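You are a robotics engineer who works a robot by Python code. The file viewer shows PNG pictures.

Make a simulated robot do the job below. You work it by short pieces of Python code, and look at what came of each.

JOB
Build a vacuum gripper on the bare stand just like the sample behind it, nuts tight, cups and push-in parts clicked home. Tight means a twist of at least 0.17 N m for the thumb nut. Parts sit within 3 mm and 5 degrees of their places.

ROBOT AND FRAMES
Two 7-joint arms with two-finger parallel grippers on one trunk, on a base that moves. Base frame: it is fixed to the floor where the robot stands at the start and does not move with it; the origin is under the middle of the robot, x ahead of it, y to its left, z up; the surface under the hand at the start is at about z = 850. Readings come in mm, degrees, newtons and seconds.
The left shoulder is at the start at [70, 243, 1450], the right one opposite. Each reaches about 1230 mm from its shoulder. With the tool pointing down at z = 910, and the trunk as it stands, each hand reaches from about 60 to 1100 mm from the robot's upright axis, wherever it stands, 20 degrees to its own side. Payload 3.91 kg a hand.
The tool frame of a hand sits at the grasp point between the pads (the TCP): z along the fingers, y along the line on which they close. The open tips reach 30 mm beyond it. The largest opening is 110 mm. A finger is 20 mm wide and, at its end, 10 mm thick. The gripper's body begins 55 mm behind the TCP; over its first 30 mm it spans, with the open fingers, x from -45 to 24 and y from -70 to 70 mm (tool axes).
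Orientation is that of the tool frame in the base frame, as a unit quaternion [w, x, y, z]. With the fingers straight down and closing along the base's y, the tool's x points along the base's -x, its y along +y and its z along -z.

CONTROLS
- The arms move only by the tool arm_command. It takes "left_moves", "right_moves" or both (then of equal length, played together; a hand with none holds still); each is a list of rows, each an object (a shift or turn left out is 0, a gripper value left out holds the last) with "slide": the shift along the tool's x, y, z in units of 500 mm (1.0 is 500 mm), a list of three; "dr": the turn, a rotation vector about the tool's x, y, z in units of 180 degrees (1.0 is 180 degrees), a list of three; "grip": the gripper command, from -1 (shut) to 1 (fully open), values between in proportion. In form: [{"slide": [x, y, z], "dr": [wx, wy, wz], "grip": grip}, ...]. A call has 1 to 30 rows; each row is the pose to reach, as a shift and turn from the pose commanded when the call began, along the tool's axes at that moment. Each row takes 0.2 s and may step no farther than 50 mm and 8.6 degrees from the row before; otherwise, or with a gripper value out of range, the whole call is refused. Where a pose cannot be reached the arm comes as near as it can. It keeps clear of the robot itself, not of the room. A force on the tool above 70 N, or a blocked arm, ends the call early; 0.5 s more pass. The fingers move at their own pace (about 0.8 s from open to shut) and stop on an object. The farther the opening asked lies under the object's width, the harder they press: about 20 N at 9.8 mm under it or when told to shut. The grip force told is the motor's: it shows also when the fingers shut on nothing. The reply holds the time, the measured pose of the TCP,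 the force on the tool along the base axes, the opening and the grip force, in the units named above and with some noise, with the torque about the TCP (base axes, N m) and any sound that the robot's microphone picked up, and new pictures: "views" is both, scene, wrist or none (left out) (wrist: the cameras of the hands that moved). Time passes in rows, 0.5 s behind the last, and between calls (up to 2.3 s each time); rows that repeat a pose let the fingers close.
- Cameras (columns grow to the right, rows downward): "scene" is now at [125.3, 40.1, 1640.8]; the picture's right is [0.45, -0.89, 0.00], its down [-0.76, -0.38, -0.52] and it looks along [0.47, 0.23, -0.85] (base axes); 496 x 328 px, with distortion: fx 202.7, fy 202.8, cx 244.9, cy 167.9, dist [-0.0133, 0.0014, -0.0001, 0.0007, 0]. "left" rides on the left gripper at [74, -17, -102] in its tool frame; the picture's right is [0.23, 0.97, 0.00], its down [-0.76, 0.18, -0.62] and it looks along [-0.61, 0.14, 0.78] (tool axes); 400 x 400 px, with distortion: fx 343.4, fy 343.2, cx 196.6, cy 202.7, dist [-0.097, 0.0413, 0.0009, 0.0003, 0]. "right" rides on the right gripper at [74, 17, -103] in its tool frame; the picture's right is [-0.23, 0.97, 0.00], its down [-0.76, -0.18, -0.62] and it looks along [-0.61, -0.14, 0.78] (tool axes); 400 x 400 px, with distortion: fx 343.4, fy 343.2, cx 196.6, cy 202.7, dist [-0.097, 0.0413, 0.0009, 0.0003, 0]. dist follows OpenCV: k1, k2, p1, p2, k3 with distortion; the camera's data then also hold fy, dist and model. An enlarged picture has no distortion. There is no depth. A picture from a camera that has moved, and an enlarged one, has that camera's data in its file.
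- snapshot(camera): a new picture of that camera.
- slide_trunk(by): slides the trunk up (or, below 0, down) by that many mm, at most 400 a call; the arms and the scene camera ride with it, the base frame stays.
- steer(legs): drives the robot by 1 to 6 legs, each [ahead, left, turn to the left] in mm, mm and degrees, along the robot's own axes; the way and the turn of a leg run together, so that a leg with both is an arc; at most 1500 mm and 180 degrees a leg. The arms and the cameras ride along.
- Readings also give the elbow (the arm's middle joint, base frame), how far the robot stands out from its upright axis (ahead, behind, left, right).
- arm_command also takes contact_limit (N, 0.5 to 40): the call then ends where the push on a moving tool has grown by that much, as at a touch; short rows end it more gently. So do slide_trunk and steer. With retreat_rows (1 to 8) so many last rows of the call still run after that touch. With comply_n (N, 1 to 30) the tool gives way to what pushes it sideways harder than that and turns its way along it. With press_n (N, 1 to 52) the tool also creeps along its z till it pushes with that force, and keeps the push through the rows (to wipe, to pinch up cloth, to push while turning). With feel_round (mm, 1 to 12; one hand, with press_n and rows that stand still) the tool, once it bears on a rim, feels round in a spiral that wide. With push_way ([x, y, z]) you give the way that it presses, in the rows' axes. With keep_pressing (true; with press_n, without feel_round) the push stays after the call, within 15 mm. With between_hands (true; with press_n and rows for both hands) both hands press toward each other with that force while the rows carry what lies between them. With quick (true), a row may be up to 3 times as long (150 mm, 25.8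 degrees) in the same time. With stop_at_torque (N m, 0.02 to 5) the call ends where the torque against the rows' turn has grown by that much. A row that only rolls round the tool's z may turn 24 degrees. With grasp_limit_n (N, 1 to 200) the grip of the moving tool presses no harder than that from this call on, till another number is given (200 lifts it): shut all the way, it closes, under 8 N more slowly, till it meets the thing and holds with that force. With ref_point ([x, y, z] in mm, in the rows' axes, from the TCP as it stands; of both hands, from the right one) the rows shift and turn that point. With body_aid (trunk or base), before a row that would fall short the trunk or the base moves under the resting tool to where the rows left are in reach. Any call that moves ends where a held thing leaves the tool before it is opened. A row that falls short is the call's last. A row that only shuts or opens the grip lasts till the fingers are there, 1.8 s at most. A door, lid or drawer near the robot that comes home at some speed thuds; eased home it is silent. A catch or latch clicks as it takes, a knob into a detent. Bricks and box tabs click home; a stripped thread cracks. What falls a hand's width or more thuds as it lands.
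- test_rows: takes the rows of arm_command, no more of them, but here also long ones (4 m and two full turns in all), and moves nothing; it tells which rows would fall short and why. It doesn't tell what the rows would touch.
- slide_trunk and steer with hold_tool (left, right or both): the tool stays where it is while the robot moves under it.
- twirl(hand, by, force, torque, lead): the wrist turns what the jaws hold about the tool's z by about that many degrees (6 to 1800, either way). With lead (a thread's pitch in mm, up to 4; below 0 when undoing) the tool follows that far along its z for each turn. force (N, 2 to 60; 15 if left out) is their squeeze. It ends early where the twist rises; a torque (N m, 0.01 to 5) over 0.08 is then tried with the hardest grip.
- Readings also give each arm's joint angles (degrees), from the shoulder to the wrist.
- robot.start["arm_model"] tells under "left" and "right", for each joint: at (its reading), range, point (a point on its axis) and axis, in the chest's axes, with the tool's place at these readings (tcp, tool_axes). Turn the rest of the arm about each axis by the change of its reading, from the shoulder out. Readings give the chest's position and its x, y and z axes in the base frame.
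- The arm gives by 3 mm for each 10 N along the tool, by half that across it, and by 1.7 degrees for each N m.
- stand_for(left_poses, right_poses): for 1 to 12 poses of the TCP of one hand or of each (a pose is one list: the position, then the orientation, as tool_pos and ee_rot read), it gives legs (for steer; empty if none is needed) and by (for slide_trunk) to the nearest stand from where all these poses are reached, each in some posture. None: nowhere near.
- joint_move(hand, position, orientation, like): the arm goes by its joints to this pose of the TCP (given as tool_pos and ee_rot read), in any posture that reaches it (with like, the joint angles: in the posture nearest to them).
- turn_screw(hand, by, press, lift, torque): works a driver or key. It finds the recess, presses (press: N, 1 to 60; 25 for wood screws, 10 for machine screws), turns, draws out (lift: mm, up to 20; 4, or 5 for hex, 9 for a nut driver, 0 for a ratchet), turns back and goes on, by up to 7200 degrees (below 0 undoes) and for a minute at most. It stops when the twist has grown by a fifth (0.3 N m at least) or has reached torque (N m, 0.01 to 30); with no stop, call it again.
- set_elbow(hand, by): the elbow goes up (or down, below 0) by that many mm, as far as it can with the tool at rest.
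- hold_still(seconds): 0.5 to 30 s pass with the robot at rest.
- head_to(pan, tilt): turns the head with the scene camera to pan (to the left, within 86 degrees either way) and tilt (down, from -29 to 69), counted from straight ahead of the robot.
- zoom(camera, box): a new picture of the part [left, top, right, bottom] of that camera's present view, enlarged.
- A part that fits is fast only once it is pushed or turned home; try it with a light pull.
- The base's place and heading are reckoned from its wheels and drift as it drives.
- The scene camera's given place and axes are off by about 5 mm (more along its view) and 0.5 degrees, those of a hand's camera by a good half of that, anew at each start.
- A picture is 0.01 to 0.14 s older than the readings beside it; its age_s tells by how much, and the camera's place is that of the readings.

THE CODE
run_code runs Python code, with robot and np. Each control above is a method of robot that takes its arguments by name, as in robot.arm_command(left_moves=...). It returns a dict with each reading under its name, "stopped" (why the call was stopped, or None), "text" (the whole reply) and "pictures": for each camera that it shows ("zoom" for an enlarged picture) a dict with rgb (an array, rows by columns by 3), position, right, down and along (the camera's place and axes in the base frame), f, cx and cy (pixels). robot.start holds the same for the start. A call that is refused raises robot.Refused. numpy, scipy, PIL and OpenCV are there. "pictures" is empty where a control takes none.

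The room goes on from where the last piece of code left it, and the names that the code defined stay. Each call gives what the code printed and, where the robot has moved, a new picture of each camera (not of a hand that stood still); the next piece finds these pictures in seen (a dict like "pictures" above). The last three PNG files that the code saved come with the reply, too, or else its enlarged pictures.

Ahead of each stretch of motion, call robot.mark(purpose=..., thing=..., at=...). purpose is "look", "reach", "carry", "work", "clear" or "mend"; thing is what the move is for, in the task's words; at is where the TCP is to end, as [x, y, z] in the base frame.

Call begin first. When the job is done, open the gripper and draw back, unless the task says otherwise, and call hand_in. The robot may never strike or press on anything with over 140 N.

Request:
begin()

```text
The code runs in /workdir/runs/start0.
time: 0.0
left_tool_pos: [455.1, 586.3, 1137.3]
left_ee_rot: [-0.001, 0.0, 1.0, -0.001]
left_force: [-0.1, 0.8, 1.1]
left_torque: [-0.04, 0.02, -0.03]
left_grip_width: 110.0
left_finger_force: 0.0
left_joint angles: [-32.4, 63.7, 32.5, 129.0, 70.6, -101.3, 22.7]
left_elbow: [-21.8, 736.1, 1244.3]
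right_tool_pos: [878.2, 127.8, 1181.9]
right_ee_rot: [0.0, 0.0, 1.0, -0.001]
right_force: [1.0, 0.2, 0.3]
right_torque: [0.0, 0.0, 0.01]
right_grip_width: 110.0
right_finger_force: 0.0
right_joint angles: [57.4, -1.7, -42.8, 73.1, 38.6, -116.1, 47.3]
right_elbow: [540.4, -202.1, 1180.1]
trunk travel left (down, up): [-895.0, 45.0]
robot x, y, heading: [0.6, 1.4, -0.2]
stands out: [945.0, 270.0, 836.0, 314.0]
chest position: [11.7, 7.4, 1449.9]
chest axes: [[1.0, 0.0, -0.0074], [0.0, 1.0, -0.0052], [0.0074, 0.0052, 1.0]]
head pan, tilt: [26.6, 58.1]
at 0 s; pictures: scene, right, left
```

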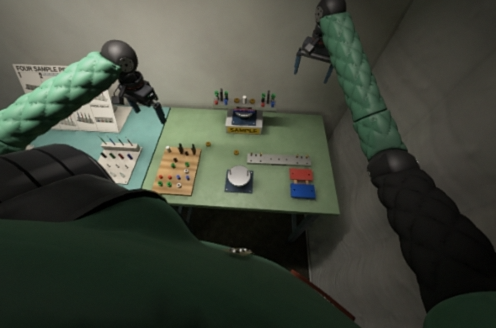

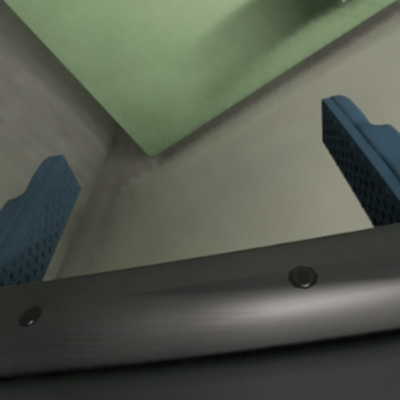

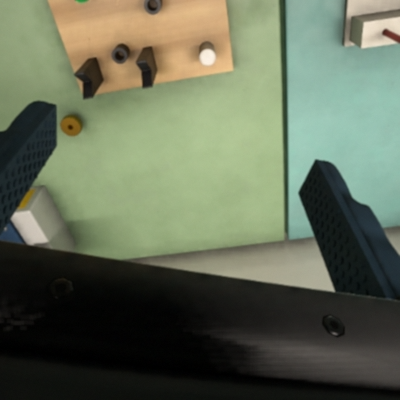

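```python
import numpy as np
from PIL import Image
print(robot.start.keys())
print(robot.start['arm_model'])
for k,p in robot.start['pictures'].items():
    print(k,{a:b for a,b in p.items() if a!='rgb'})
def save(p,name,scale=1):
    im=Image.fromarray(p['rgb'])
    if scale!=1: im=im.resize((int(im.width*scale),int(im.height*scale)),Image.LANCZOS)
    im.save(name)
z={}
for n,b in dict(table=[130,80,350,226],sample=[205,80,285,140],parts=[145,135,215,200]).items():
    r=robot.zoom(camera='scene',box=b); z[n]=r['pictures']['zoom']
    print(n,z[n]['rgb'].shape,{a:b for a,b in z[n].items() if a!='rgb'})
    save(z[n],n+'.png')
```

```text
dict_keys(['stopped', 'text', 'time', 'left_tool_pos', 'left_ee_rot', 'left_force', 'left_torque', 'left_grip_width', 'left_finger_force', 'left_joint angles', 'left_elbow', 'right_tool_pos', 'right_ee_rot', 'right_force', 'right_torque', 'right_grip_width', 'right_finger_force', 'right_joint angles', 'right_elbow', 'trunk travel left (down, up)', 'robot x, y, heading', 'stands out', 'chest position', 'chest axes', 'head pan, tilt', 'pictures', 'arm_model'])
{'left': {'at': [-32.42, 63.74, 32.54, 129.01, 70.63, -101.32, 22.74], 'range': [[-66.0, 170.0], [-23.0, 147.0], [-147.0, 147.0], [2.0, 144.0], [-164.0, 164.0], [-115.0, 115.0], [-172.0, 172.0]], 'point': [[59.2, 148.4, 2.0], [59.2, 235.0, 2.4], [21.2, 380.8, -57.7], [-31.5, 729.9, -199.3], [128.4, 700.6, -178.1], [434.5, 571.4, -108.5], [435.3, 571.9, -163.5]], 'axis': [[0.0, -1.0, -0.0052], [0.8481, 0.0028, -0.5298], [0.2344, -0.8987, 0.3706], [0.0557, -0.3681, -0.9281], [-0.9017, 0.3807, -0.2051], [-0.3861, -0.9224, -0.0146], [-0.014, -0.01, 0.9999]], 'slides': [False, False, False, False, False, False, False], 'tcp': [437.2, 573.3, -298.5], 'tool_axes': [[-0.9999, -0.0003, -0.014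], [-0.0004, 0.9999, 0.01], [0.014, 0.01, -0.9999]]}, 'right': {'at': [57.44, -1.7, -42.79, 73.11, 38.62, -116.06, 47.3], 'range': [[-66.0, 170.0], [-23.0, 147.0], [-147.0, 147.0], [2.0, 144.0], [-164.0, 164.0], [-115.0, 115.0], [-172.0, 172.0]], 'point': [[59.2, -163.3, 0.4], [59.2, -250.0, -0.1], [196.6, -244.7, -86.3], [530.8, -207.4, -263.9], [653.2, -108.7, -217.2], [857.9, 114.0, -63.1], [858.7, 114.5, -118.1]], 'axis': [[0.0, -1.0, -0.0052], [-0.5319, 0.0043, -0.8468], [0.8464, 0.0324, -0.5315], [0.3798, -0.7364, 0.56], [0.603, 0.6561, 0.4538], [0.7346, -0.6785, 0.0048], [0.0145, 0.0087, -0.9999]], 'slides': [False, False, False, False, False, False, False], 'tcp': [860.7, 115.7, -253.1], 'tool_axes': [[-0.9999, 0.0004, -0.0145], [0.0003, 1.0, 0.0087], [0.0145, 0.0087, -0.9999]]}}
scene {'position': array([ 125.3,   40.1, 1640.8]), 'right': array([ 0.448 , -0.8941,  0.0013]), 'down': array([-0.7631, -0.3831, -0.5204]), 'along': array([ 0.4658,  0.2322, -0.8539]), 'f': 202.7, 'cx': 244.9, 'cy': 167.9, 'fy': 202.8, 'dist': array([-0.0133,  0.0014, -0.0001,  0.0007,  0.    ]), 'model': 'radial', 'age_s': 0.023}
right {'position': array([ 803.6,  146. , 1284.7]), 'right': array([ 2.275e-01,  9.738e-01, -5.000e-04]), 'down': array([ 0.7614, -0.1776,  0.6236]), 'along': array([ 0.6072, -0.1422, -0.7817]), 'f': 343.4, 'cx': 196.6, 'cy': 202.7, 'fy': 343.2, 'dist': array([-0.097 ,  0.0413,  0.0009,  0.0003,  0.    ]), 'model': 'radial', 'age_s': 0.021}
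left {'position': array([ 380.7,  568.3, 1239.1]), 'right': array([-2.260e-01,  9.742e-01, -7.000e-04]), 'down': array([0.7616, 0.1771, 0.6234]), 'along': array([ 0.6074,  0.1404, -0.7819]), 'f': 343.4, 'cx': 196.6, 'cy': 202.7, 'fy': 343.2, 'dist': array([-0.097 ,  0.0413,  0.0009,  0.0003,  0.    ]), 'model': 'radial', 'age_s': 0.041}
table (324, 496, 3) {'position': array([ 125.3,   40.1, 1640.8]), 'right': array([ 0.448 , -0.8941,  0.0013]), 'down': array([-0.7631, -0.3831, -0.5204]), 'along': array([ 0.4658,  0.2322, -0.8539]), 'f': 447.4, 'cx': 259.3, 'cy': 195.1, 'age_s': 0.023}
sample (324, 496, 3) {'position': array([ 125.3,   40.1, 1640.8]), 'right': array([ 0.448 , -0.8941,  0.0013]), 'down': array([-0.7631, -0.3831, -0.5204]), 'along': array([ 0.4658,  0.2322, -0.8539]), 'f': 1091.2, 'cx': 247.7, 'cy': 474.3, 'age_s': 0.023}
parts (324, 496, 3) {'position': array([ 125.3,   40.1, 1640.8]), 'right': array([ 0.448 , -0.8941,  0.0013]), 'down': array([-0.7631, -0.3831, -0.5204]), 'along': array([ 0.4658,  0.2322, -0.8539]), 'f': 1007.8, 'cx': 571.8, 'cy': 164.1, 'age_s': 0.023}
at 0 s; pictures: table.png, sample.png, parts.png
```

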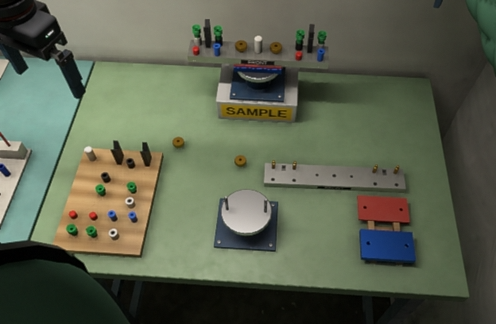

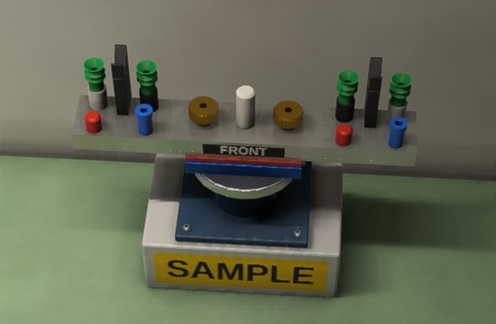

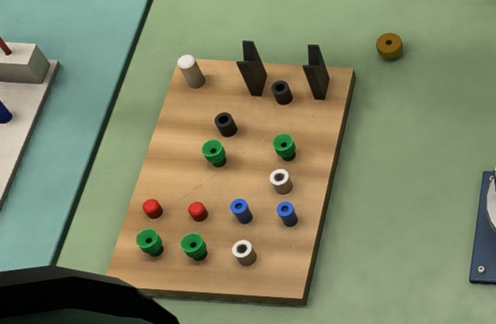

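```python
def zm(cam,box,name,scale=2):
    r=robot.zoom(camera=cam,box=box); p=r['pictures']['zoom']; z[name]=p
    save(p,name+'.png',scale); return p
zm('scene',[215,155,265,200],'stand')
zm('scene',[240,140,322,180],'bar')
zm('scene',[275,160,330,205],'plates')
```

```text
at 0 s; pictures: stand.png, bar.png, plates.png
```

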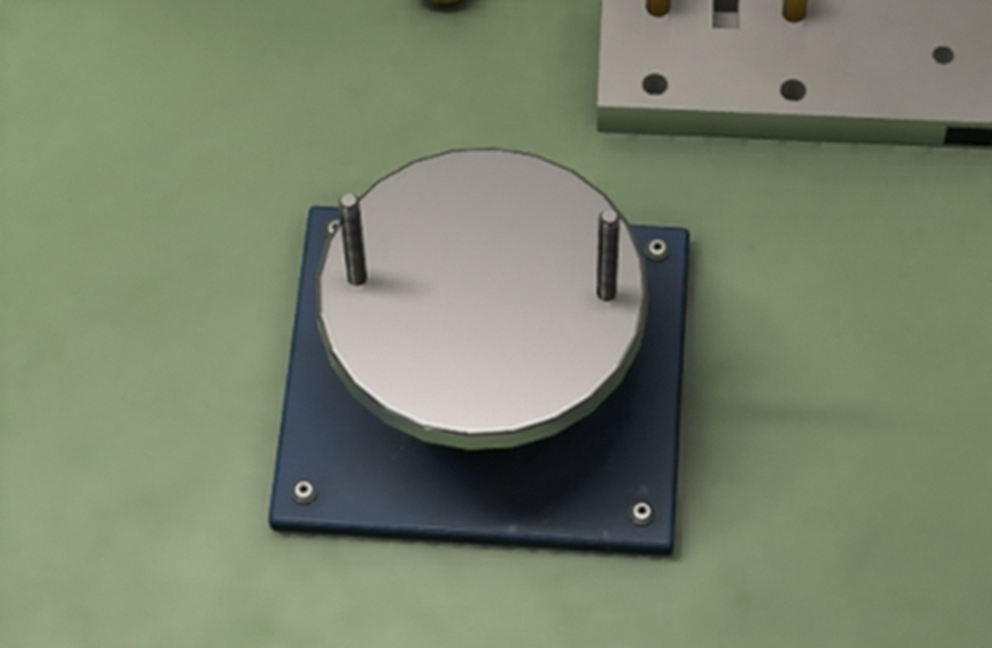

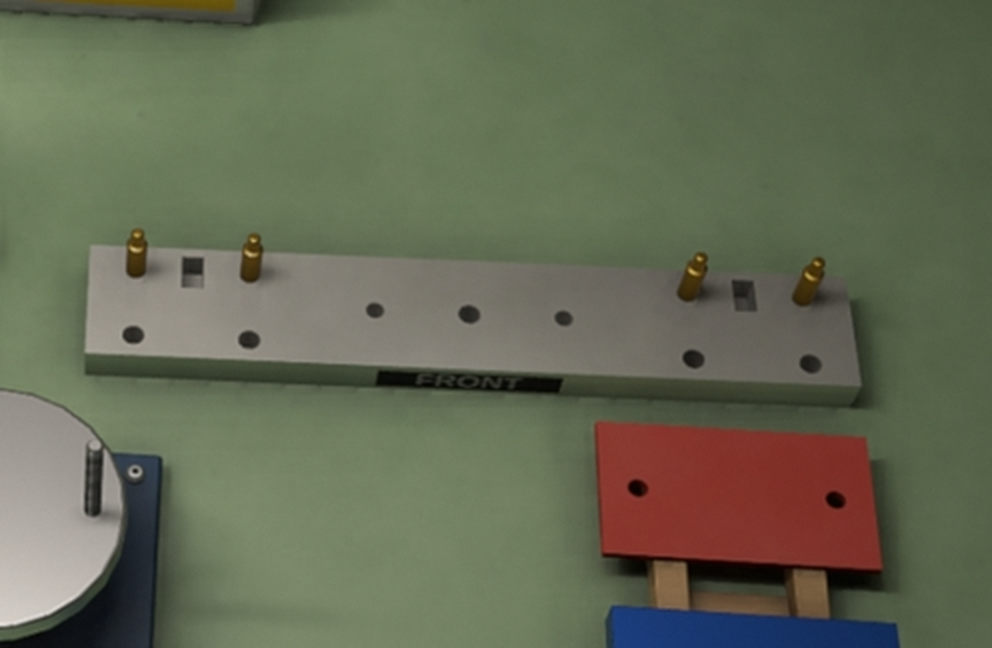

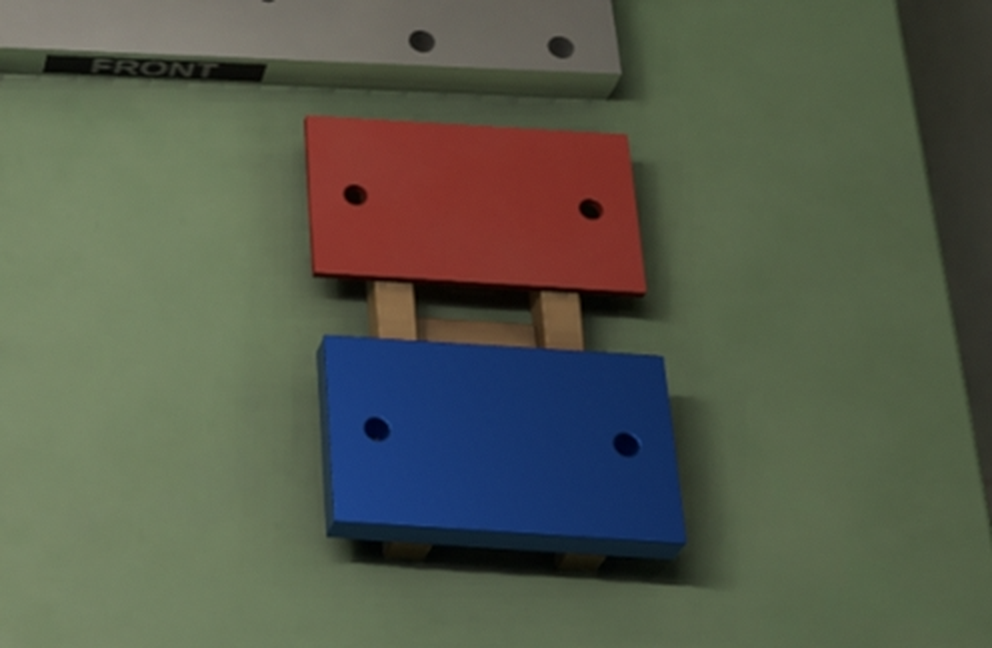

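```python
zm('scene',[208,83,250,125],'sl')
zm('scene',[240,83,282,125],'sr')
zm('scene',[5,55,150,190],'left_table')
```

```text
at 0 s; pictures: sl.png, sr.png, left_table.png
```

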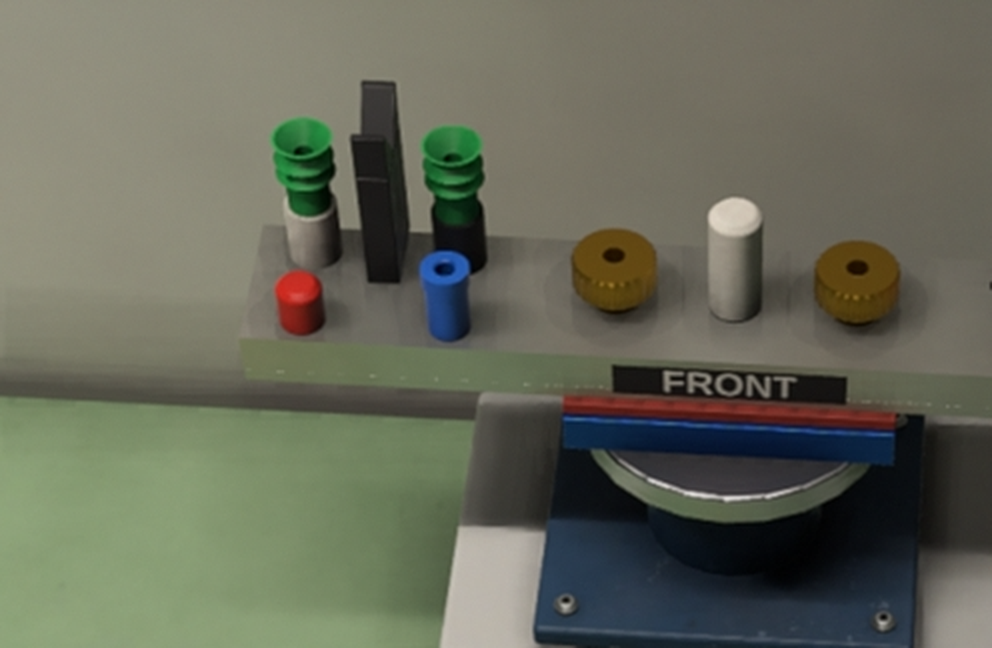

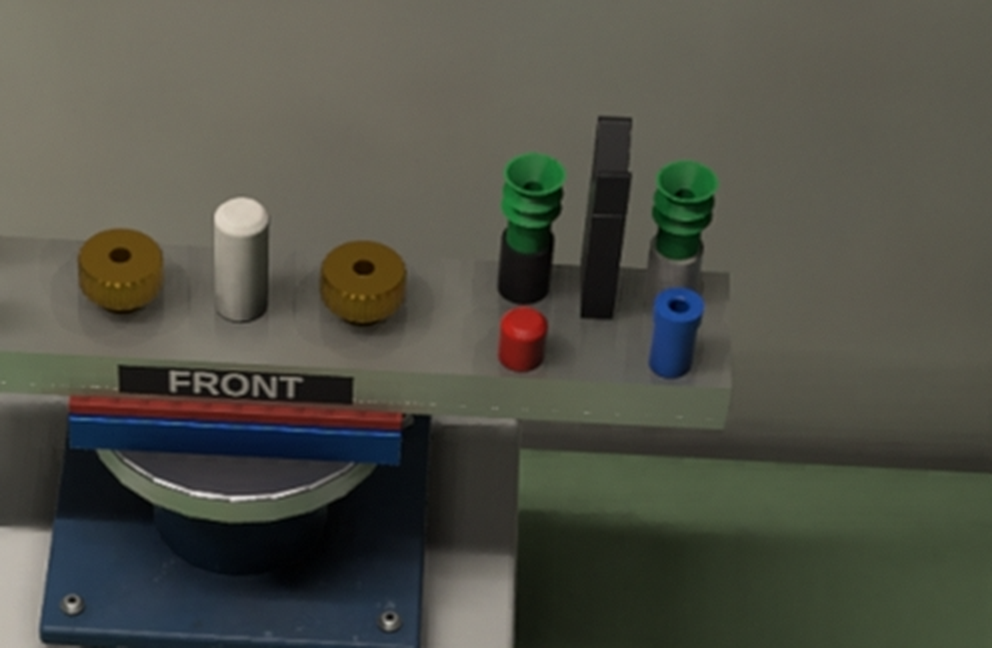

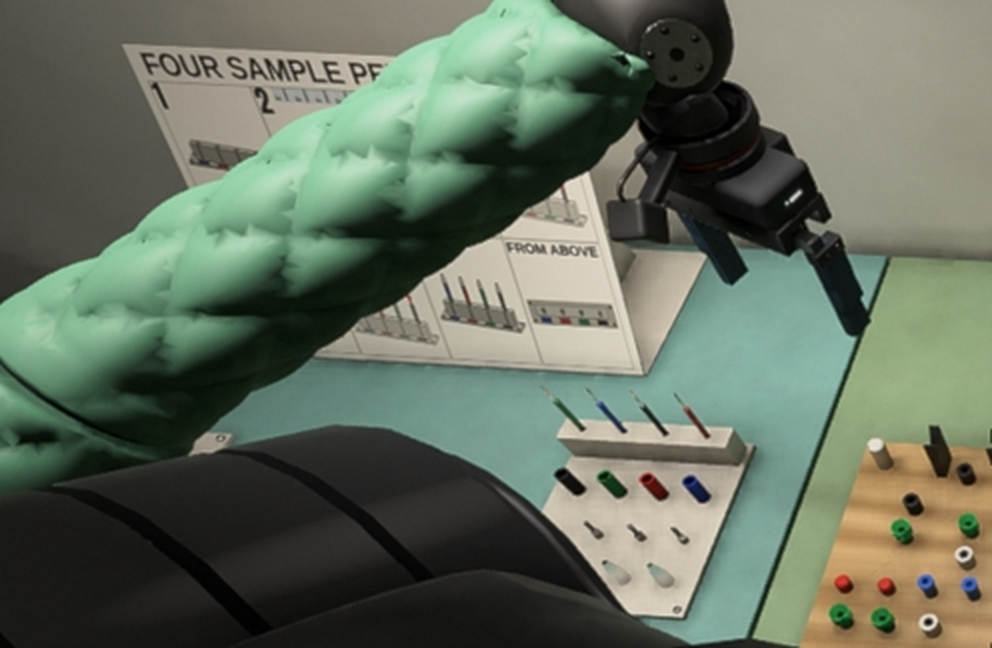

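```python
zm('scene',[155,137,215,177],'p1')
zm('scene',[146,162,206,200],'p2')
zm('scene',[198,132,248,165],'nuts')
```

```text
at 0 s; pictures: p1.png, p2.png, nuts.png
```

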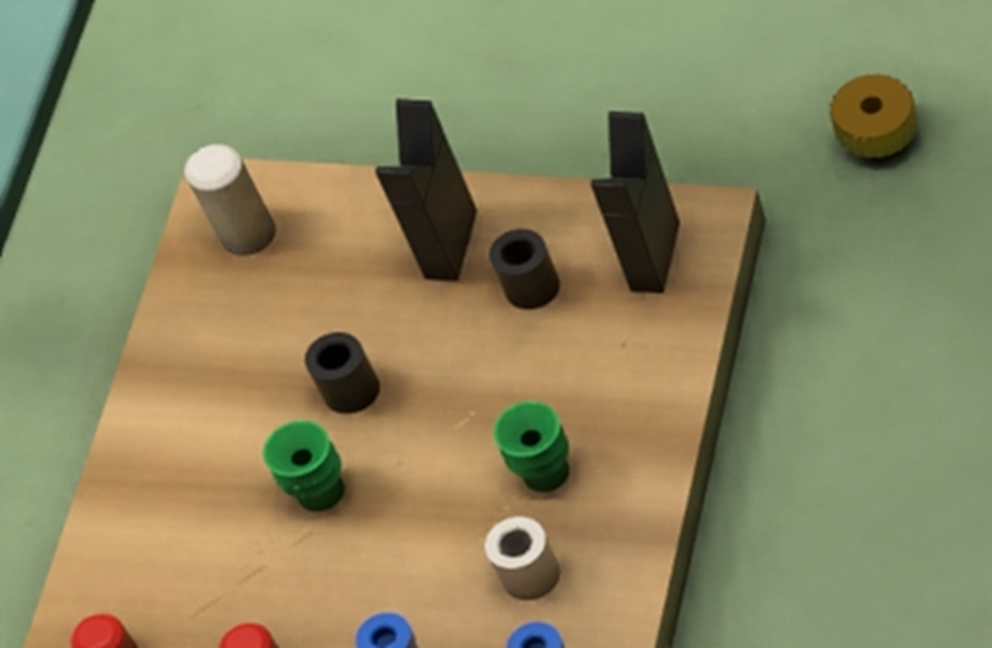

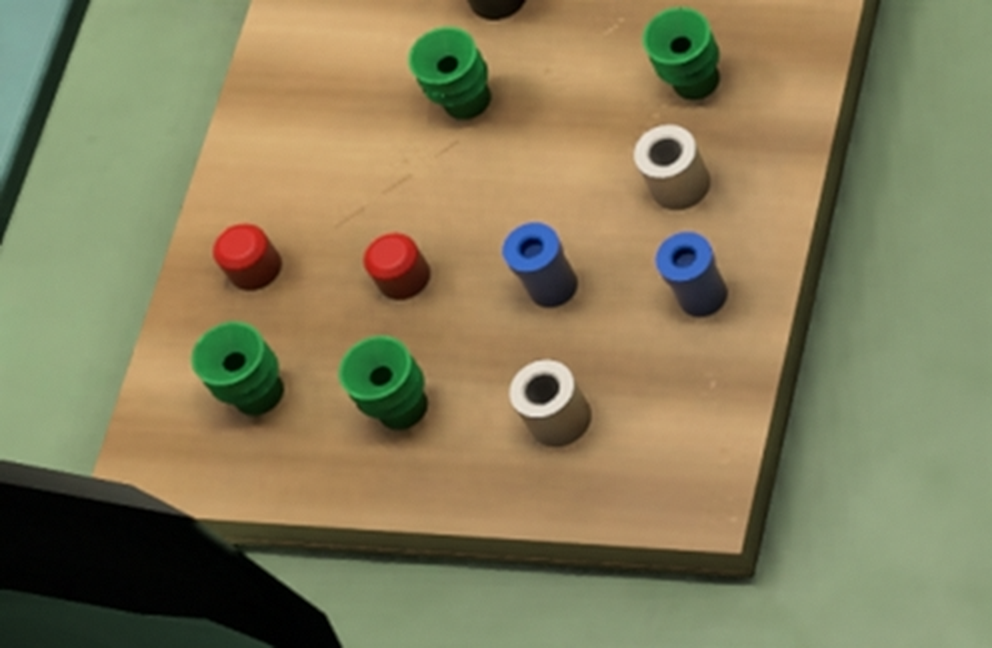

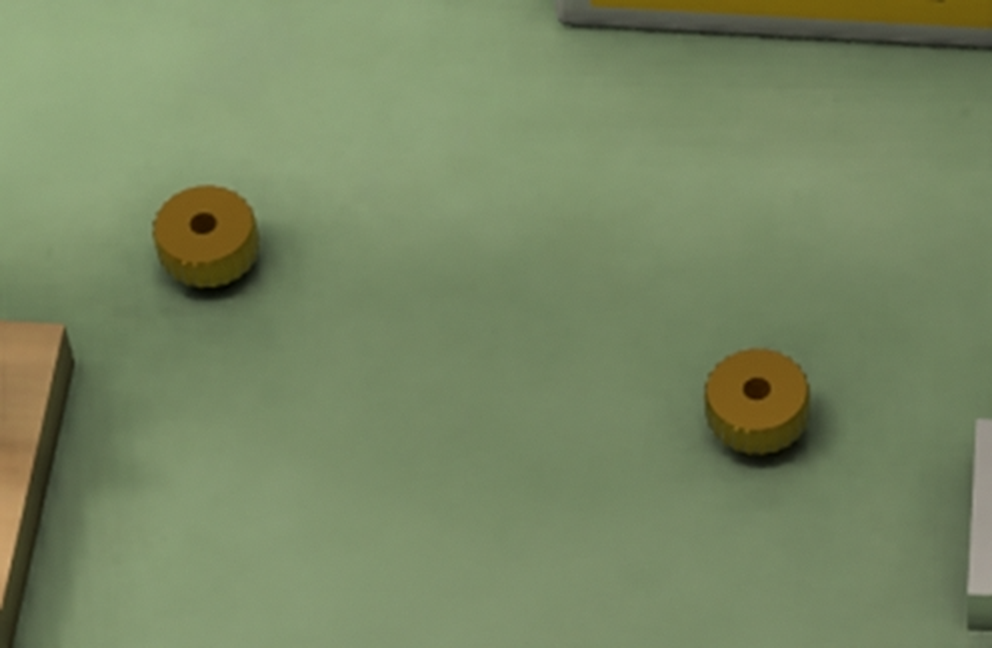

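```python
import cv2
np.set_printoptions(precision=2,suppress=True,linewidth=150)
def ray(p,u,v):
    if 'dist' in p:
        K=np.array([[p['f'],0,p['cx']],[0,p['fy'],p['cy']],[0,0,1.]])
        x,y=cv2.undistortPoints(np.array([[[u,v]]],float),K,np.array(p['dist'],float))[0,0]
    else:
        x=(u-p['cx'])/p['f'];y=(v-p['cy'])/p['f']
    d=x*np.array(p['right'])+y*np.array(p['down'])+np.array(p['along'])
    return np.array(p['position'],float),d/np.linalg.norm(d)
def bp(p,u,v,zz,s=2):
    o,d=ray(p,(u+.5)/s-.5,(v+.5)/s-.5); return o+d*(zz-o[2])/d[2]
def pr(p,X,s=2):
    r=np.array(X,float)-p['position']; a=r@p['along']
    x=r@p['right']/a;y=r@p['down']/a
    if 'dist' in p:
        k1,k2,p1,p2,k3=p['dist'];r2=x*x+y*y;k=1+k1*r2+k2*r2*r2
        x,y=x*k+2*p1*x*y+p2*(r2+2*x*x),y*k+p1*(r2+2*y*y)+2*p2*x*y
        u=np.array([p['f']*x+p['cx'],p['fy']*y+p['cy']])
    else: u=np.array([p['f']*x+p['cx'],p['f']*y+p['cy']])
    return (u+.5)*s-.5
print('table',[bp(z['table'],*q,850,1) for q in [(95,62),(430,78),(468,296),(200,284)]])
print('stand base',[bp(z['stand'],*q,856) for q in [(310,207),(690,229),(673,549),(270,525)]])
print('stand screws',[bp(z['stand'],*q,858) for q in [(657,246),(641,511),(303,489)]])
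for h in (890,900,910): print('stud bases',h,[bp(z['stand'],*q,h) for q in [(357,279),(606,294)]])
print('bar top',[bp(z['bar'],*q,865) for q in [(90,245),(850,277),(861,386),(85,353)]])
print('bar bottom',[bp(z['bar'],*q,850) for q in [(853,405),(86,374)]])
print('bar holes',[bp(z['bar'],*q,865) for q in [(133,334),(249,339),(375,310),(469,314),(564,318),(693,358),(810,363),(192,272),(743,295)]])
print('red',[bp(z['plates'],*q,870) for q in [(306,117),(626,134),(646,292),(314,273),(355,194),(590,209)]])
print('blue',[bp(z['plates'],*q,875) for q in [(325,335),(664,356),(686,543),(333,520),(376,428),(626,444)]])
print('nuts',[bp(z['nuts'],*q,866) for q in [(203,222),(756,388)]])
print('board',[bp(z['p1'],*q,862) for q in [(190,158),(757,189)]],bp(z['p2'],742,553,862),bp(z['p2'],754,577,850))
for n,(u,v) in dict(white=(247,232),f1=(450,243),f2=(655,257),k1=(531,284),k2=(350,387)).items(): print(n,bp(z['p1'],u,v,862))
for n,(u,v) in dict(c1=(467,98),c2=(697,80),w1=(679,182),r1=(253,266),r2=(402,275),b1=(552,282),b2=(702,293),c3=(259,393),c4=(403,407),w2=(559,417)).items(): print(n,bp(z['p2'],u,v,862))
```

```text
table [array([722.5 , 802.59, 850.  ]), array([1047.6 ,   30.55,  850.  ]), array([ 534.84, -180.91,  850.  ]), array([335.74, 266.88, 850.  ])]
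stand base [array([510.55, 322.1 , 856.  ]), array([556.76, 212.22, 856.  ]), array([456.26, 170.1 , 856.  ]), array([410.05, 279.31, 856.  ])]
stand screws [array([545.53, 218.31, 858.  ]), array([462.17, 183.42, 858.  ]), array([423.81, 275.75, 858.  ])]
stud bases 890 [array([478.42, 285.35, 890.  ]), array([506.87, 217.36, 890.  ])]
stud bases 900 [array([473.72, 282.08, 900.  ]), array([501.79, 215.  , 900.  ])]
stud bases 910 [array([469.01, 278.82, 910.  ]), array([496.71, 212.64, 910.  ])]
bar top [array([625.11, 276.21, 865.  ]), array([742.91,   8.03, 865.  ]), array([696.7 , -10.41, 865.  ]), array([579.49, 255.83, 865.  ])]
bar bottom [array([698.11, -11.19, 850.  ]), array([579.86, 255.41, 850.  ])]
bar holes [array([595.35, 243.36, 865.  ]), array([613.03, 203.1 , 865.  ]), array([646.68, 165.57, 865.  ]), array([661.07, 132.82, 865.  ]), array([675.6 ,  99.79, 865.  ]), array([680.36,  49.92, 865.  ]), array([698.01,   9.79, 865.  ]), array([631.32, 235.45, 865.  ]), array([716.38,  42.2 , 865.  ])]
red [array([633.72,  72.5 , 870.  ]), array([672.25, -17.93, 870.  ]), array([621.47, -39.52, 870.  ]), array([583.03,  51.41, 870.  ]), array([614.46,  49.64, 870.  ]), array([641.53, -15.99, 870.  ])]
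blue [array([561.95,  41.31, 875.  ]), array([600.02, -49.9 , 875.  ]), array([545.44, -72.47, 875.  ]), array([507.33,  19.12, 875.  ]), array([540.09,  17.82, 875.  ]), array([567.58, -48.27, 875.  ])]
nuts [array([592.57, 472.42, 866.  ]), array([609.2 , 327.24, 866.  ])]
board [array([486.64, 644.67, 862.  ]), array([552.6 , 487.82, 862.  ])] [331.2  394.34 862.  ] [330.21 393.24 850.  ]
white [472.35 612.69 862.  ]
f1 [495.77 557.23 862.  ]
f2 [518.46 500.86 862.  ]
k1 [494.3  527.58 862.  ]
k2 [441.64 552.79 862.  ]
c1 [409.82 539.16 862.  ]
c2 [442.95 486.13 862.  ]
w1 [413.88 471.7  862.  ]
r1 [341.65 558.   862.  ]
r2 [357.23 520.88 862.  ]
b1 [373.38 484.   862.  ]
b2 [388.5  446.51 862.  ]
c3 [312.34 532.49 862.  ]
c4 [325.88 496.5  862.  ]
w2 [341.68 458.58 862.  ]
at 0 s; pictures: none, as the robot has not moved
```

```python
p=zm('scene',[270,0,496,328],'wall')
p=zm('scene',[180,190,380,328],'floor')
print(robot.start['text'])
S0=robot.start['pictures']['scene']
save(S0,'scene0.png',2)
```

```text
time: 0.0
left_tool_pos: [455.1, 586.3, 1137.3]
left_ee_rot: [-0.001, 0.0, 1.0, -0.001]
left_force: [-0.1, 0.8, 1.1]
left_torque: [-0.04, 0.02, -0.03]
left_grip_width: 110.0
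left_finger_force: 0.0
left_joint angles: [-32.4, 63.7, 32.5, 129.0, 70.6, -101.3, 22.7]
left_elbow: [-21.8, 736.1, 1244.3]
right_tool_pos: [878.2, 127.8, 1181.9]
right_ee_rot: [0.0, 0.0, 1.0, -0.001]
right_force: [1.0, 0.2, 0.3]
right_torque: [0.0, 0.0, 0.01]
right_grip_width: 110.0
right_finger_force: 0.0
right_joint angles: [57.4, -1.7, -42.8, 73.1, 38.6, -116.1, 47.3]
right_elbow: [540.4, -202.1, 1180.1]
trunk travel left (down, up): [-895.0, 45.0]
robot x, y, heading: [0.6, 1.4, -0.2]
stands out: [945.0, 270.0, 836.0, 314.0]
chest position: [11.7, 7.4, 1449.9]
chest axes: [[1.0, 0.0, -0.0074], [0.0, 1.0, -0.0052], [0.0074, 0.0052, 1.0]]
head pan, tilt: [26.6, 58.1]
at 0 s; pictures: wall.png, floor.png, scene0.png
```

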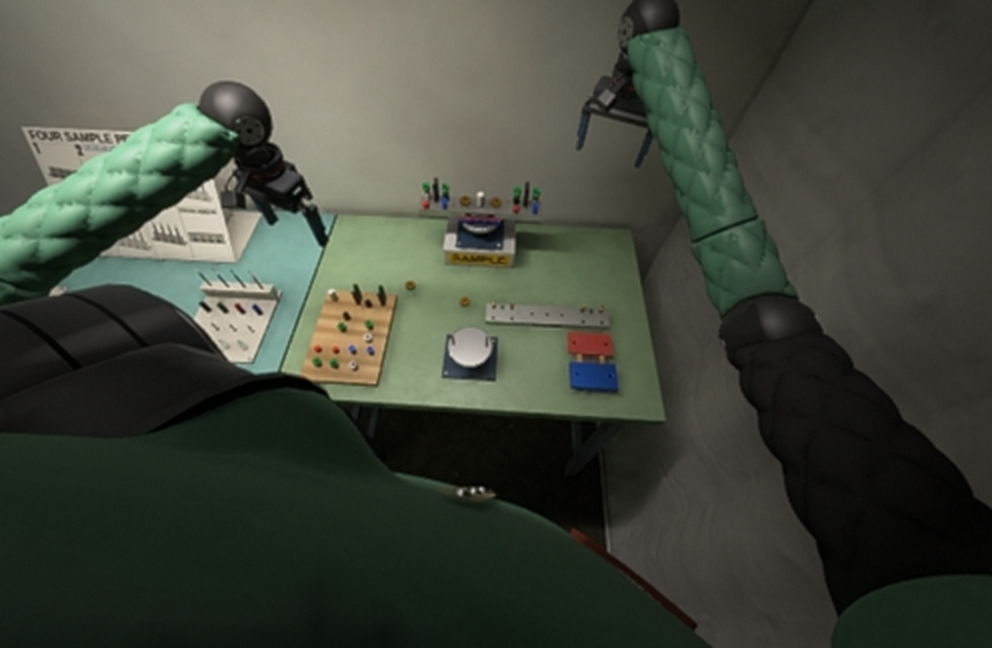

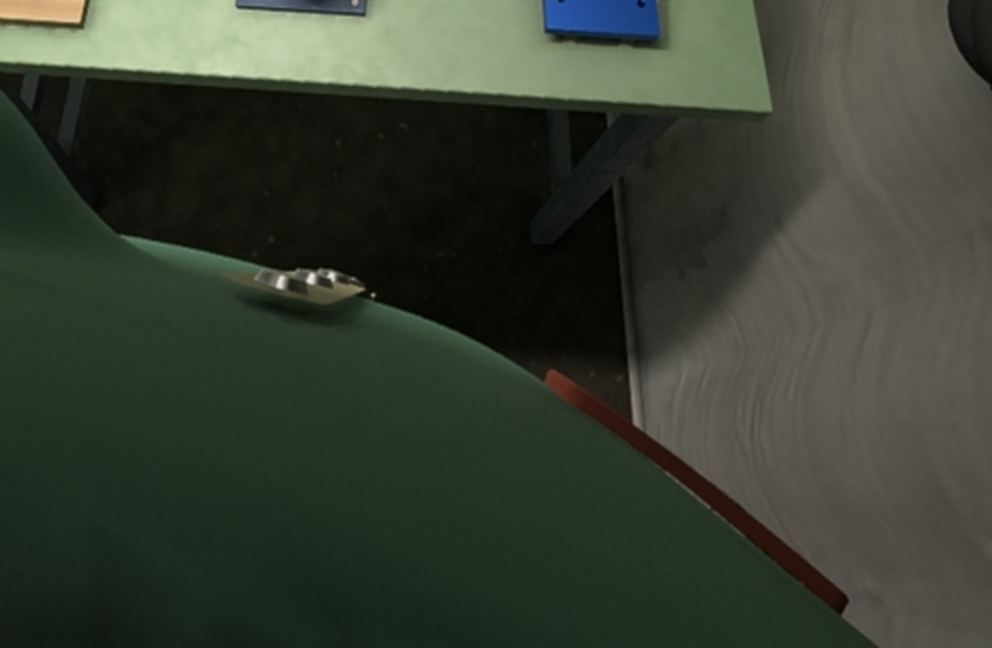

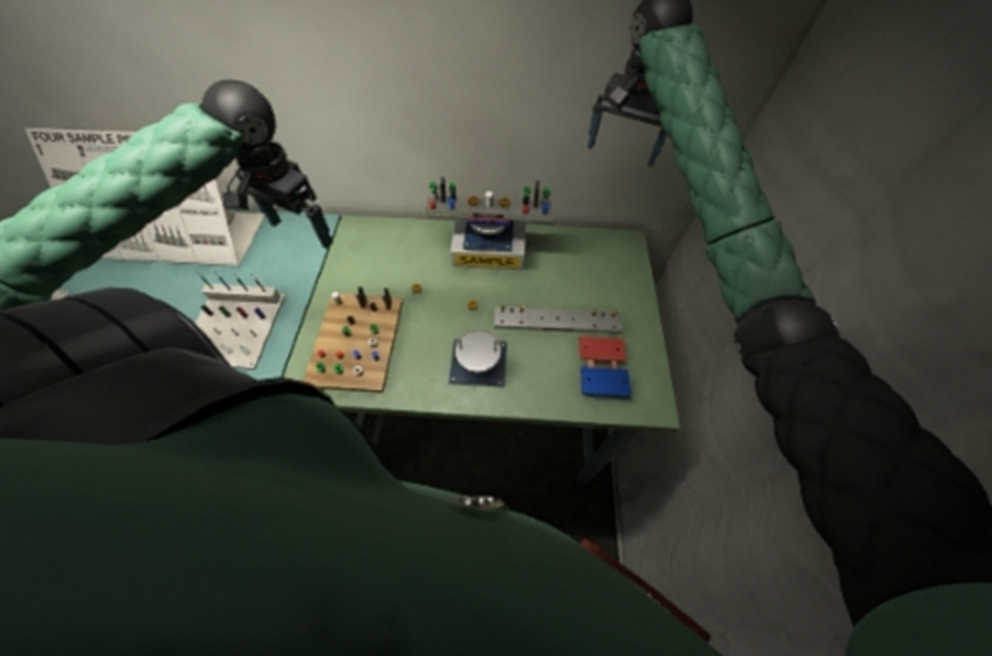

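```python
from scipy.spatial.transform import Rotation as Rot
from scipy.optimize import least_squares
TH=np.radians(23.0)
EU=np.array([np.sin(TH),-np.cos(TH),0]);EV=np.array([np.cos(TH),np.sin(TH),0]);EZ=np.array([0,0,1.])
def uv(X): X=np.array(X);return np.array([X@EU,X@EV,X[2]])
def xyz(u,v,zz): return u*EU+v*EV+zz*EZ
print('wall/floor',[uv(bp(z['floor'],*q,0)) for q in [(607,120),(617,250),(631,415)]])
print('wall/skirt',[uv(bp(z['floor'],*q,60)) for q in [(614,120),(627,250),(644,425)]])
print('leg',uv(bp(z['floor'],543,244,0)))
print('table',[uv(bp(z['table'],*q,850,1)) for q in [(95,62),(430,78),(468,296),(200,284)]])
# corner vertical line
for q in [(808,5),(735,130),(650,268)]:
    o,d=ray(z['wall'],q[0]/2,q[1]/2); print(uv(o),uv(d),uv(d)[0]/uv(d)[1])
print('elbow',uv(robot.start['right_elbow']),uv(robot.start['right_tool_pos']),uv(robot.start['left_tool_pos']), uv([70,-243,1450]))
AM=robot.start['arm_model']
def fk(hand,q,r=None):
    r=r or robot.start
    m=AM[hand];R=np.eye(3);t=np.zeros(3);pts=[]
    for i in range(7):
        p=R@np.array(m['point'][i])+t;a=R@np.array(m['axis'][i]);a/=np.linalg.norm(a);pts.append(p)
        Ri=Rot.from_rotvec(a*np.radians(q[i]-m['at'][i])).as_matrix()
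        R=Ri@R;t=Ri@(t-p)+p
    C=np.array(r['chest axes']).T;c=np.array(r['chest position'])
    return C@(R@np.array(m['tcp'])+t)+c, C@R@np.array(m['tool_axes']).T,[C@p+c for p in pts]
print(fk('right',robot.start['right_joint angles']))
```

```text
wall/floor [array([471.35, 695.99,   0.  ]), array([468.24, 473.91,   0.  ]), array([466.85, 232.55,   0.  ])]
wall/skirt [array([466.59, 676.09,  60.  ]), array([467.57, 462.39,  60.  ]), array([467.96, 217.06,  60.  ])]
leg [345.8  475.72   0.  ]
table [array([-456.48,  978.66,  850.  ]), array([381.21, 976.26, 850.  ]), array([375.5 , 421.63, 850.  ]), array([-114.49,  413.33,  850.  ])]
[  12.05  131.01 1640.8 ] [ 0.49  0.83 -0.27] 0.5878645354417456
[  12.05  131.01 1640.8 ] [ 0.45  0.77 -0.45] 0.5860082321586739
[  12.05  131.01 1640.8 ] [ 0.35  0.62 -0.7 ] 0.566422557618589
elbow [ 397.19  418.47 1180.1 ] [ 225.5   858.32 1181.9 ] [-361.87  648.01 1137.3 ] [ 251.03  -30.51 1450.  ]
(array([ 870.3 ,  121.65, 1189.16]), array([[-1.  ,  0.  ,  0.01],
       [ 0.  ,  1.  ,  0.  ],
       [-0.01,  0.  , -1.  ]]), [array([  70.9 , -155.9 , 1450.71]), array([  70.9 , -242.6 , 1450.66]), array([ 207.6 , -237.75, 1363.32]), array([ 540.36, -201.37, 1182.82]), array([ 663.14, -102.42, 1227.98]), array([ 869.11,  121.12, 1379.19]), array([ 869.44,  121.28, 1324.18])])
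at 0 s; pictures: none, as the robot has not moved
```

```python
import time
t=time.time()
for i in range(4):
    r=robot.zoom(camera='left',box=[0,0,100,100]);p=r['pictures']['zoom']
    print(r.keys() if i==0 else '',{a:b for a,b in p.items() if a!='rgb'})
print(time.time()-t)
r=robot.snapshot(camera='left');print(r['text']);print(r.keys())
zm('scene',[285,35,345,90],'rfing')
zm('scene',[105,60,180,130],'lfing')
```

```text
dict_keys(['stopped', 'text', '3.65 times; it has an f, cx and cy of its own', 'pictures']) {'position': array([ 380.7,  568.3, 1239.1]), 'right': array([-0.23,  0.97, -0.  ]), 'down': array([0.76, 0.18, 0.62]), 'along': array([ 0.61,  0.14, -0.78]), 'f': 1254.9, 'cx': 758.1, 'cy': 781.8, 'age_s': 0.041}
 {'position': array([ 380.7,  568.3, 1239.1]), 'right': array([-0.23,  0.97, -0.  ]), 'down': array([0.76, 0.18, 0.62]), 'along': array([ 0.61,  0.14, -0.78]), 'f': 1254.9, 'cx': 758.1, 'cy': 781.8, 'age_s': 0.041}
 {'position': array([ 380.7,  568.3, 1239.1]), 'right': array([-0.23,  0.97, -0.  ]), 'down': array([0.76, 0.18, 0.62]), 'along': array([ 0.61,  0.14, -0.78]), 'f': 1254.9, 'cx': 758.1, 'cy': 781.8, 'age_s': 0.041}
 {'position': array([ 380.7,  568.3, 1239.1]), 'right': array([-0.23,  0.97, -0.  ]), 'down': array([0.76, 0.18, 0.62]), 'along': array([ 0.61,  0.14, -0.78]), 'f': 1254.9, 'cx': 758.1, 'cy': 781.8, 'age_s': 0.041}
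1.2780580520629883
taken
dict_keys(['stopped', 'text', 'taken', 'pictures'])
at 0 s; pictures: rfing.png, lfing.png
```

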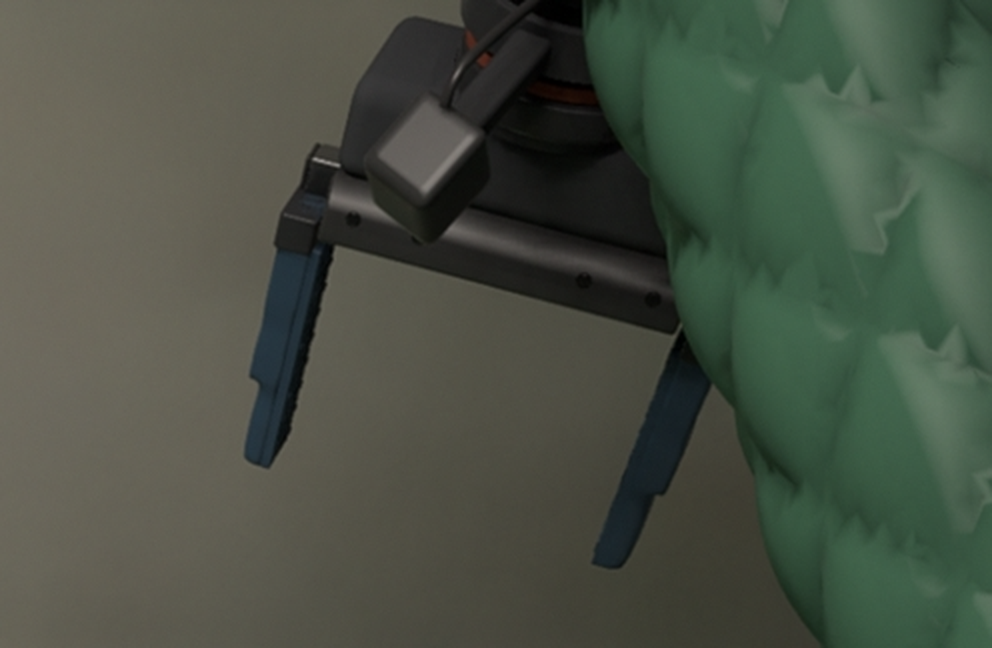

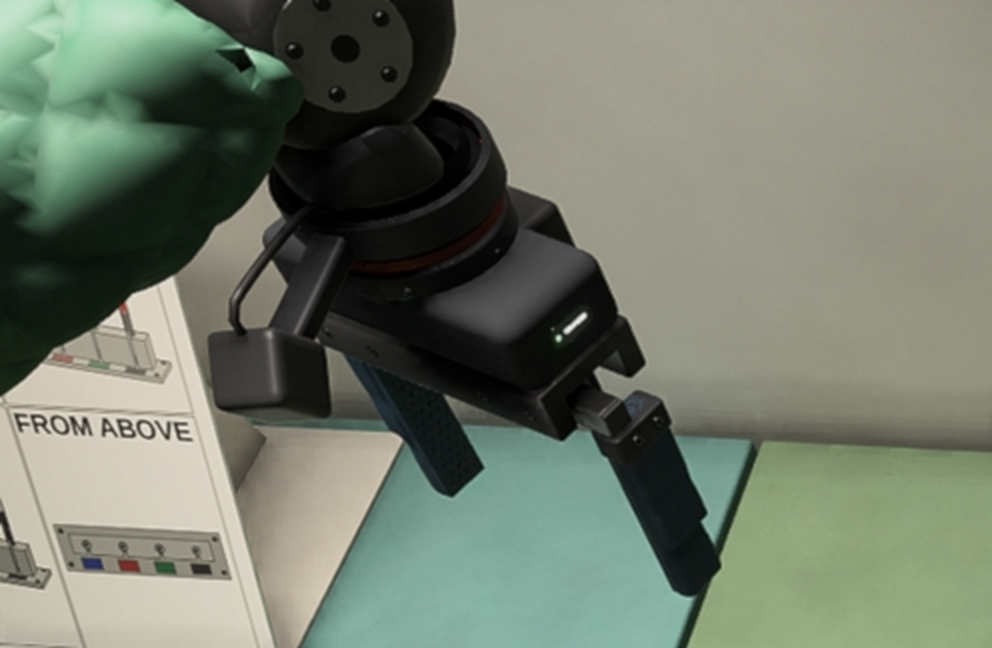

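```python
import pickle,os
V={}   # stored views
ST={'r':robot.start}
def q2R(q): return Rot.from_quat([q[1],q[2],q[3],q[0]]).as_matrix()
def hires(name,cam='left',k=4,region=(0,0,400,280),show=True):
    step=int(400/k*0.92) if cam!='scene' else None
    tiles=[]
    x0,y0,x1,y1=region
    nx=int(np.ceil((x1-x0)/step));ny=int(np.ceil((y1-y0)/step))
    sx=(x1-x0)/nx;sy=(y1-y0)/ny
    for j in range(ny):
        for i in range(nx):
            tiles.append(robot.zoom(camera=cam,box=[int(x0+i*sx),int(y0+j*sy),int(min(400,x0+(i+1)*sx)),int(min(400,y0+(j+1)*sy))])['pictures']['zoom'])
    F=343.4*k;cx=(196.6-x0+6)*k;cy=(202.7-y0+6)*k
    W=int((x1-x0+12)*k);H=int((y1-y0+12)*k)
    acc=np.zeros((H,W,3));ws=np.zeros((H,W))
    for t in tiles:
        s=F/t['f'];M=np.array([[s,0,cx-s*t['cx']],[0,s,cy-s*t['cy']]])
        h,w=t['rgb'].shape[:2]
        wt=np.minimum.outer(np.minimum(np.arange(h)+1,h-np.arange(h)),np.minimum(np.arange(w)+1,w-np.arange(w))).astype(np.float32)
        a=cv2.warpAffine(t['rgb'].astype(np.float32),M,(W,H),flags=cv2.INTER_CUBIC,borderMode=cv2.BORDER_REPLICATE)
        b=cv2.warpAffine(wt,M,(W,H),flags=cv2.INTER_LINEAR)
        acc+=a*b[...,None];ws+=b
    img=np.clip(acc/np.maximum(ws,1e-6)[...,None],0,255).astype(np.uint8)
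    p={a:np.array(tiles[0][a],float) for a in('position','right','down','along')}
    p.update(rgb=img,f=F,cx=cx,cy=cy,tcp=np.array(ST['r']['left_tool_pos']),q=np.array(ST['r']['left_ee_rot']),w=ST['r']['left_grip_width'],cam=cam)
    V[name]=p
    if show: save(p,name+'.png')
    return p
p=hires('L0',k=3)
print(p['rgb'].shape)
```

```text
(876, 1236, 3)
at 0 s; pictures: L0.png
```

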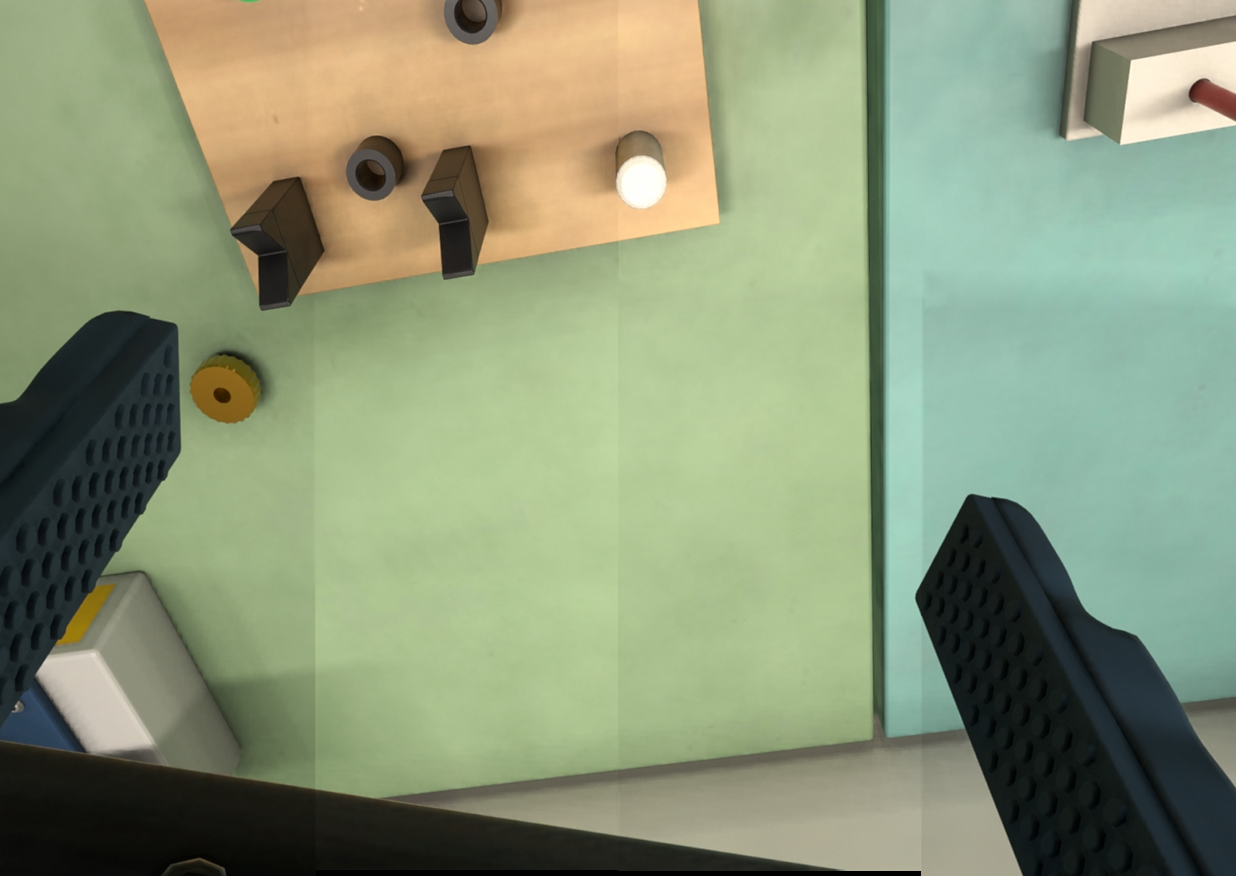

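```python
from scipy.interpolate import PchipInterpolator
def Rh(h):
    h=np.radians(h);return np.array([[np.cos(h),np.sin(h),0],[np.sin(h),-np.cos(h),0],[0,0,-1.]]).T
def cur():
    r=ST['r'];return np.array(r['left_tool_pos'],float),q2R(r['left_ee_rot'])
def head(R=None):
    R=cur()[1] if R is None else R
    return np.degrees(np.arctan2(R[1,0],R[0,0]))%360
def g(w): return float(np.clip(w/55-1,-1,1))
LOG=[]
def rep(r,quiet=False):
    ST['r']=r;LOG.append({k:v for k,v in r.items() if k!='pictures'})
    if not quiet:
        P,R=cur()
        extra=[l for l in r['text'].split('\n') if not l.startswith(('left_','right_','time','trunk','robot x','stands','chest','head pan'))]
        print('t',r['time'],'uvz',uv(P),'hd %.1f'%head(),'tilt',np.degrees(uv(R[:,2])[:2]),'F',uv(r['left_force']),'T',uv(r['left_torque']),'w',r['left_grip_width'],'ff',r['left_finger_force'],'stop',r['stopped'],extra)
    return r
def mkrows(poses,grips=None):
    P0,R0=cur();rows=[]
    for i,(P,R) in enumerate(poses):
        row={'slide':[float(a) for a in R0.T@(P-P0)/500],'dr':[float(a) for a in Rot.from_matrix(R0.T@R).as_rotvec()/np.pi]}
        if grips is not None and grips[i] is not None: row['grip']=grips[i]
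        rows.append(row)
    return rows
def plan(wps,step=40,dstep=7.5,nmin=2,slow_end=1.0):
    # wps: (u,v,z,heading); smooth path from the present pose
    P0,R0=cur();h0=head()
    W=np.array([list(uv(P0))+[h0]]+[list(w) for w in wps],float)
    d=np.maximum(np.linalg.norm(np.diff(W[:,:3],axis=0),axis=1)/step,np.abs(np.diff(W[:,3]))/dstep)+1e-6
    s=np.r_[0,np.cumsum(d)]
    f=PchipInterpolator(s,W,axis=0)
    ss=np.linspace(0,s[-1],600);Q=f(ss)
    dd=np.maximum(np.linalg.norm(np.diff(Q[:,:3],axis=0),axis=1)/step,np.abs(np.diff(Q[:,3]))/dstep)+1e-9
    L=np.r_[0,np.cumsum(dd)]
    vmax=np.minimum(1,np.minimum(np.sqrt(0.03+0.9*L),np.sqrt(0.015+0.6*slow_end*(L[-1]-L))))
    T=np.r_[0,np.cumsum(dd/(0.5*(vmax[1:]+vmax[:-1])))]
    n=max(nmin,int(np.ceil(T[-1])))
    return f(np.interp(np.linspace(0,T[-1],n+1)[1:],T,ss))
def go(wps,w=None,wfrom=0.0,test=False,step=40,nmin=2,slow_end=1.0,Rc=None,**kw):
    Q=plan(wps,step=step,nmin=nmin,slow_end=slow_end)
    poses=[(xyz(*q[:3]),Rh(q[3]) if Rc is None else Rc@Rh(q[3])) for q in Q]
    gr=None if w is None else [g(w) if i>=wfrom*len(Q) else None for i in range(len(Q))]
    rows=mkrows(poses,gr)
    if test: 
        r=robot.test_rows(left_moves=rows);print(len(rows),r['text']);return
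    return rep(robot.arm_command(left_moves=rows,**kw))
def mark(purpose,thing,u,v,zz): robot.mark(purpose=purpose,thing=thing,at=[float(round(a,1)) for a in xyz(u,v,zz)])
for n,q in dict(stand=(483,246,907),blue=(553.8,-15.2,875),red=(628,16.8,870),bar=(661,132.8,865),n1=(592.6,472.4,866),n2=(609.2,327.2,866)).items(): print(n,uv(q))
go([(-160,560,1060,150),(100,510,1020,113),(230,504,900,113)],test=True)
mark('reach','blue plate',230,504,900)
r=go([(-165,580,1075,155)],w=76)
print(r['text'])
p=hires('L1',k=3)
```

```text
stand [-37.72 540.72 907.  ]
blue [230.38 503.84 875.  ]
red [229.91 584.64 870.  ]
bar [136.03 660.34 865.  ]
n1 [-203.3   730.07  866.  ]
n2 [-63.16 688.62 866.  ]
20 every row is in reach
t 2.9 uvz [-164.24  577.16 1075.3 ] hd 155.0 tilt [-0.19  0.13] F [0.26 0.87 0.8 ] T [0.   0.   0.01] w 76.2 ff 0.1 stop None ["left joints allow a turn about the tool's z of: [200.0, -160.0]"]
time: 2.9
left_tool_pos: [467.1, 376.7, 1075.3]
left_ee_rot: [0.0, 0.216, 0.976, 0.002]
left_force: [0.9, 0.1, 0.8]
left_torque: [0.0, 0.0, 0.01]
left_grip_width: 76.2
left_finger_force: 0.1
left_joint angles: [2.8, 66.6, -18.8, 137.9, 62.2, -97.4, 25.6]
left_elbow: [116.9, 732.9, 1224.5]
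right_tool_pos: [878.3, 127.2, 1182.0]
right_ee_rot: [-0.001, 0.0, 1.0, -0.002]
right_force: [0.1, 0.3, -0.4]
right_torque: [0.03, 0.02, -0.05]
right_grip_width: 110.0
right_finger_force: 0.1
right_joint angles: [57.5, -1.7, -42.8, 73.3, 38.6, -116.3, 47.4]
right_elbow: [540.4, -202.1, 1180.1]
left joints allow a turn about the tool's z of: [200.0, -160.0]
trunk travel left (down, up): [-895.0, 45.0]
robot x, y, heading: [0.6, 1.4, -0.2]
stands out: [946.0, 270.0, 837.0, 315.0]
chest position: [11.2, 7.0, 1449.7]
chest axes: [[1.0, -0.0001, -0.0082], [0.0001, 1.0, -0.0044], [0.0082, 0.0044, 1.0]]
head pan, tilt: [26.6, 58.1]
at 3 s; pictures: scene, left, L1.png
```

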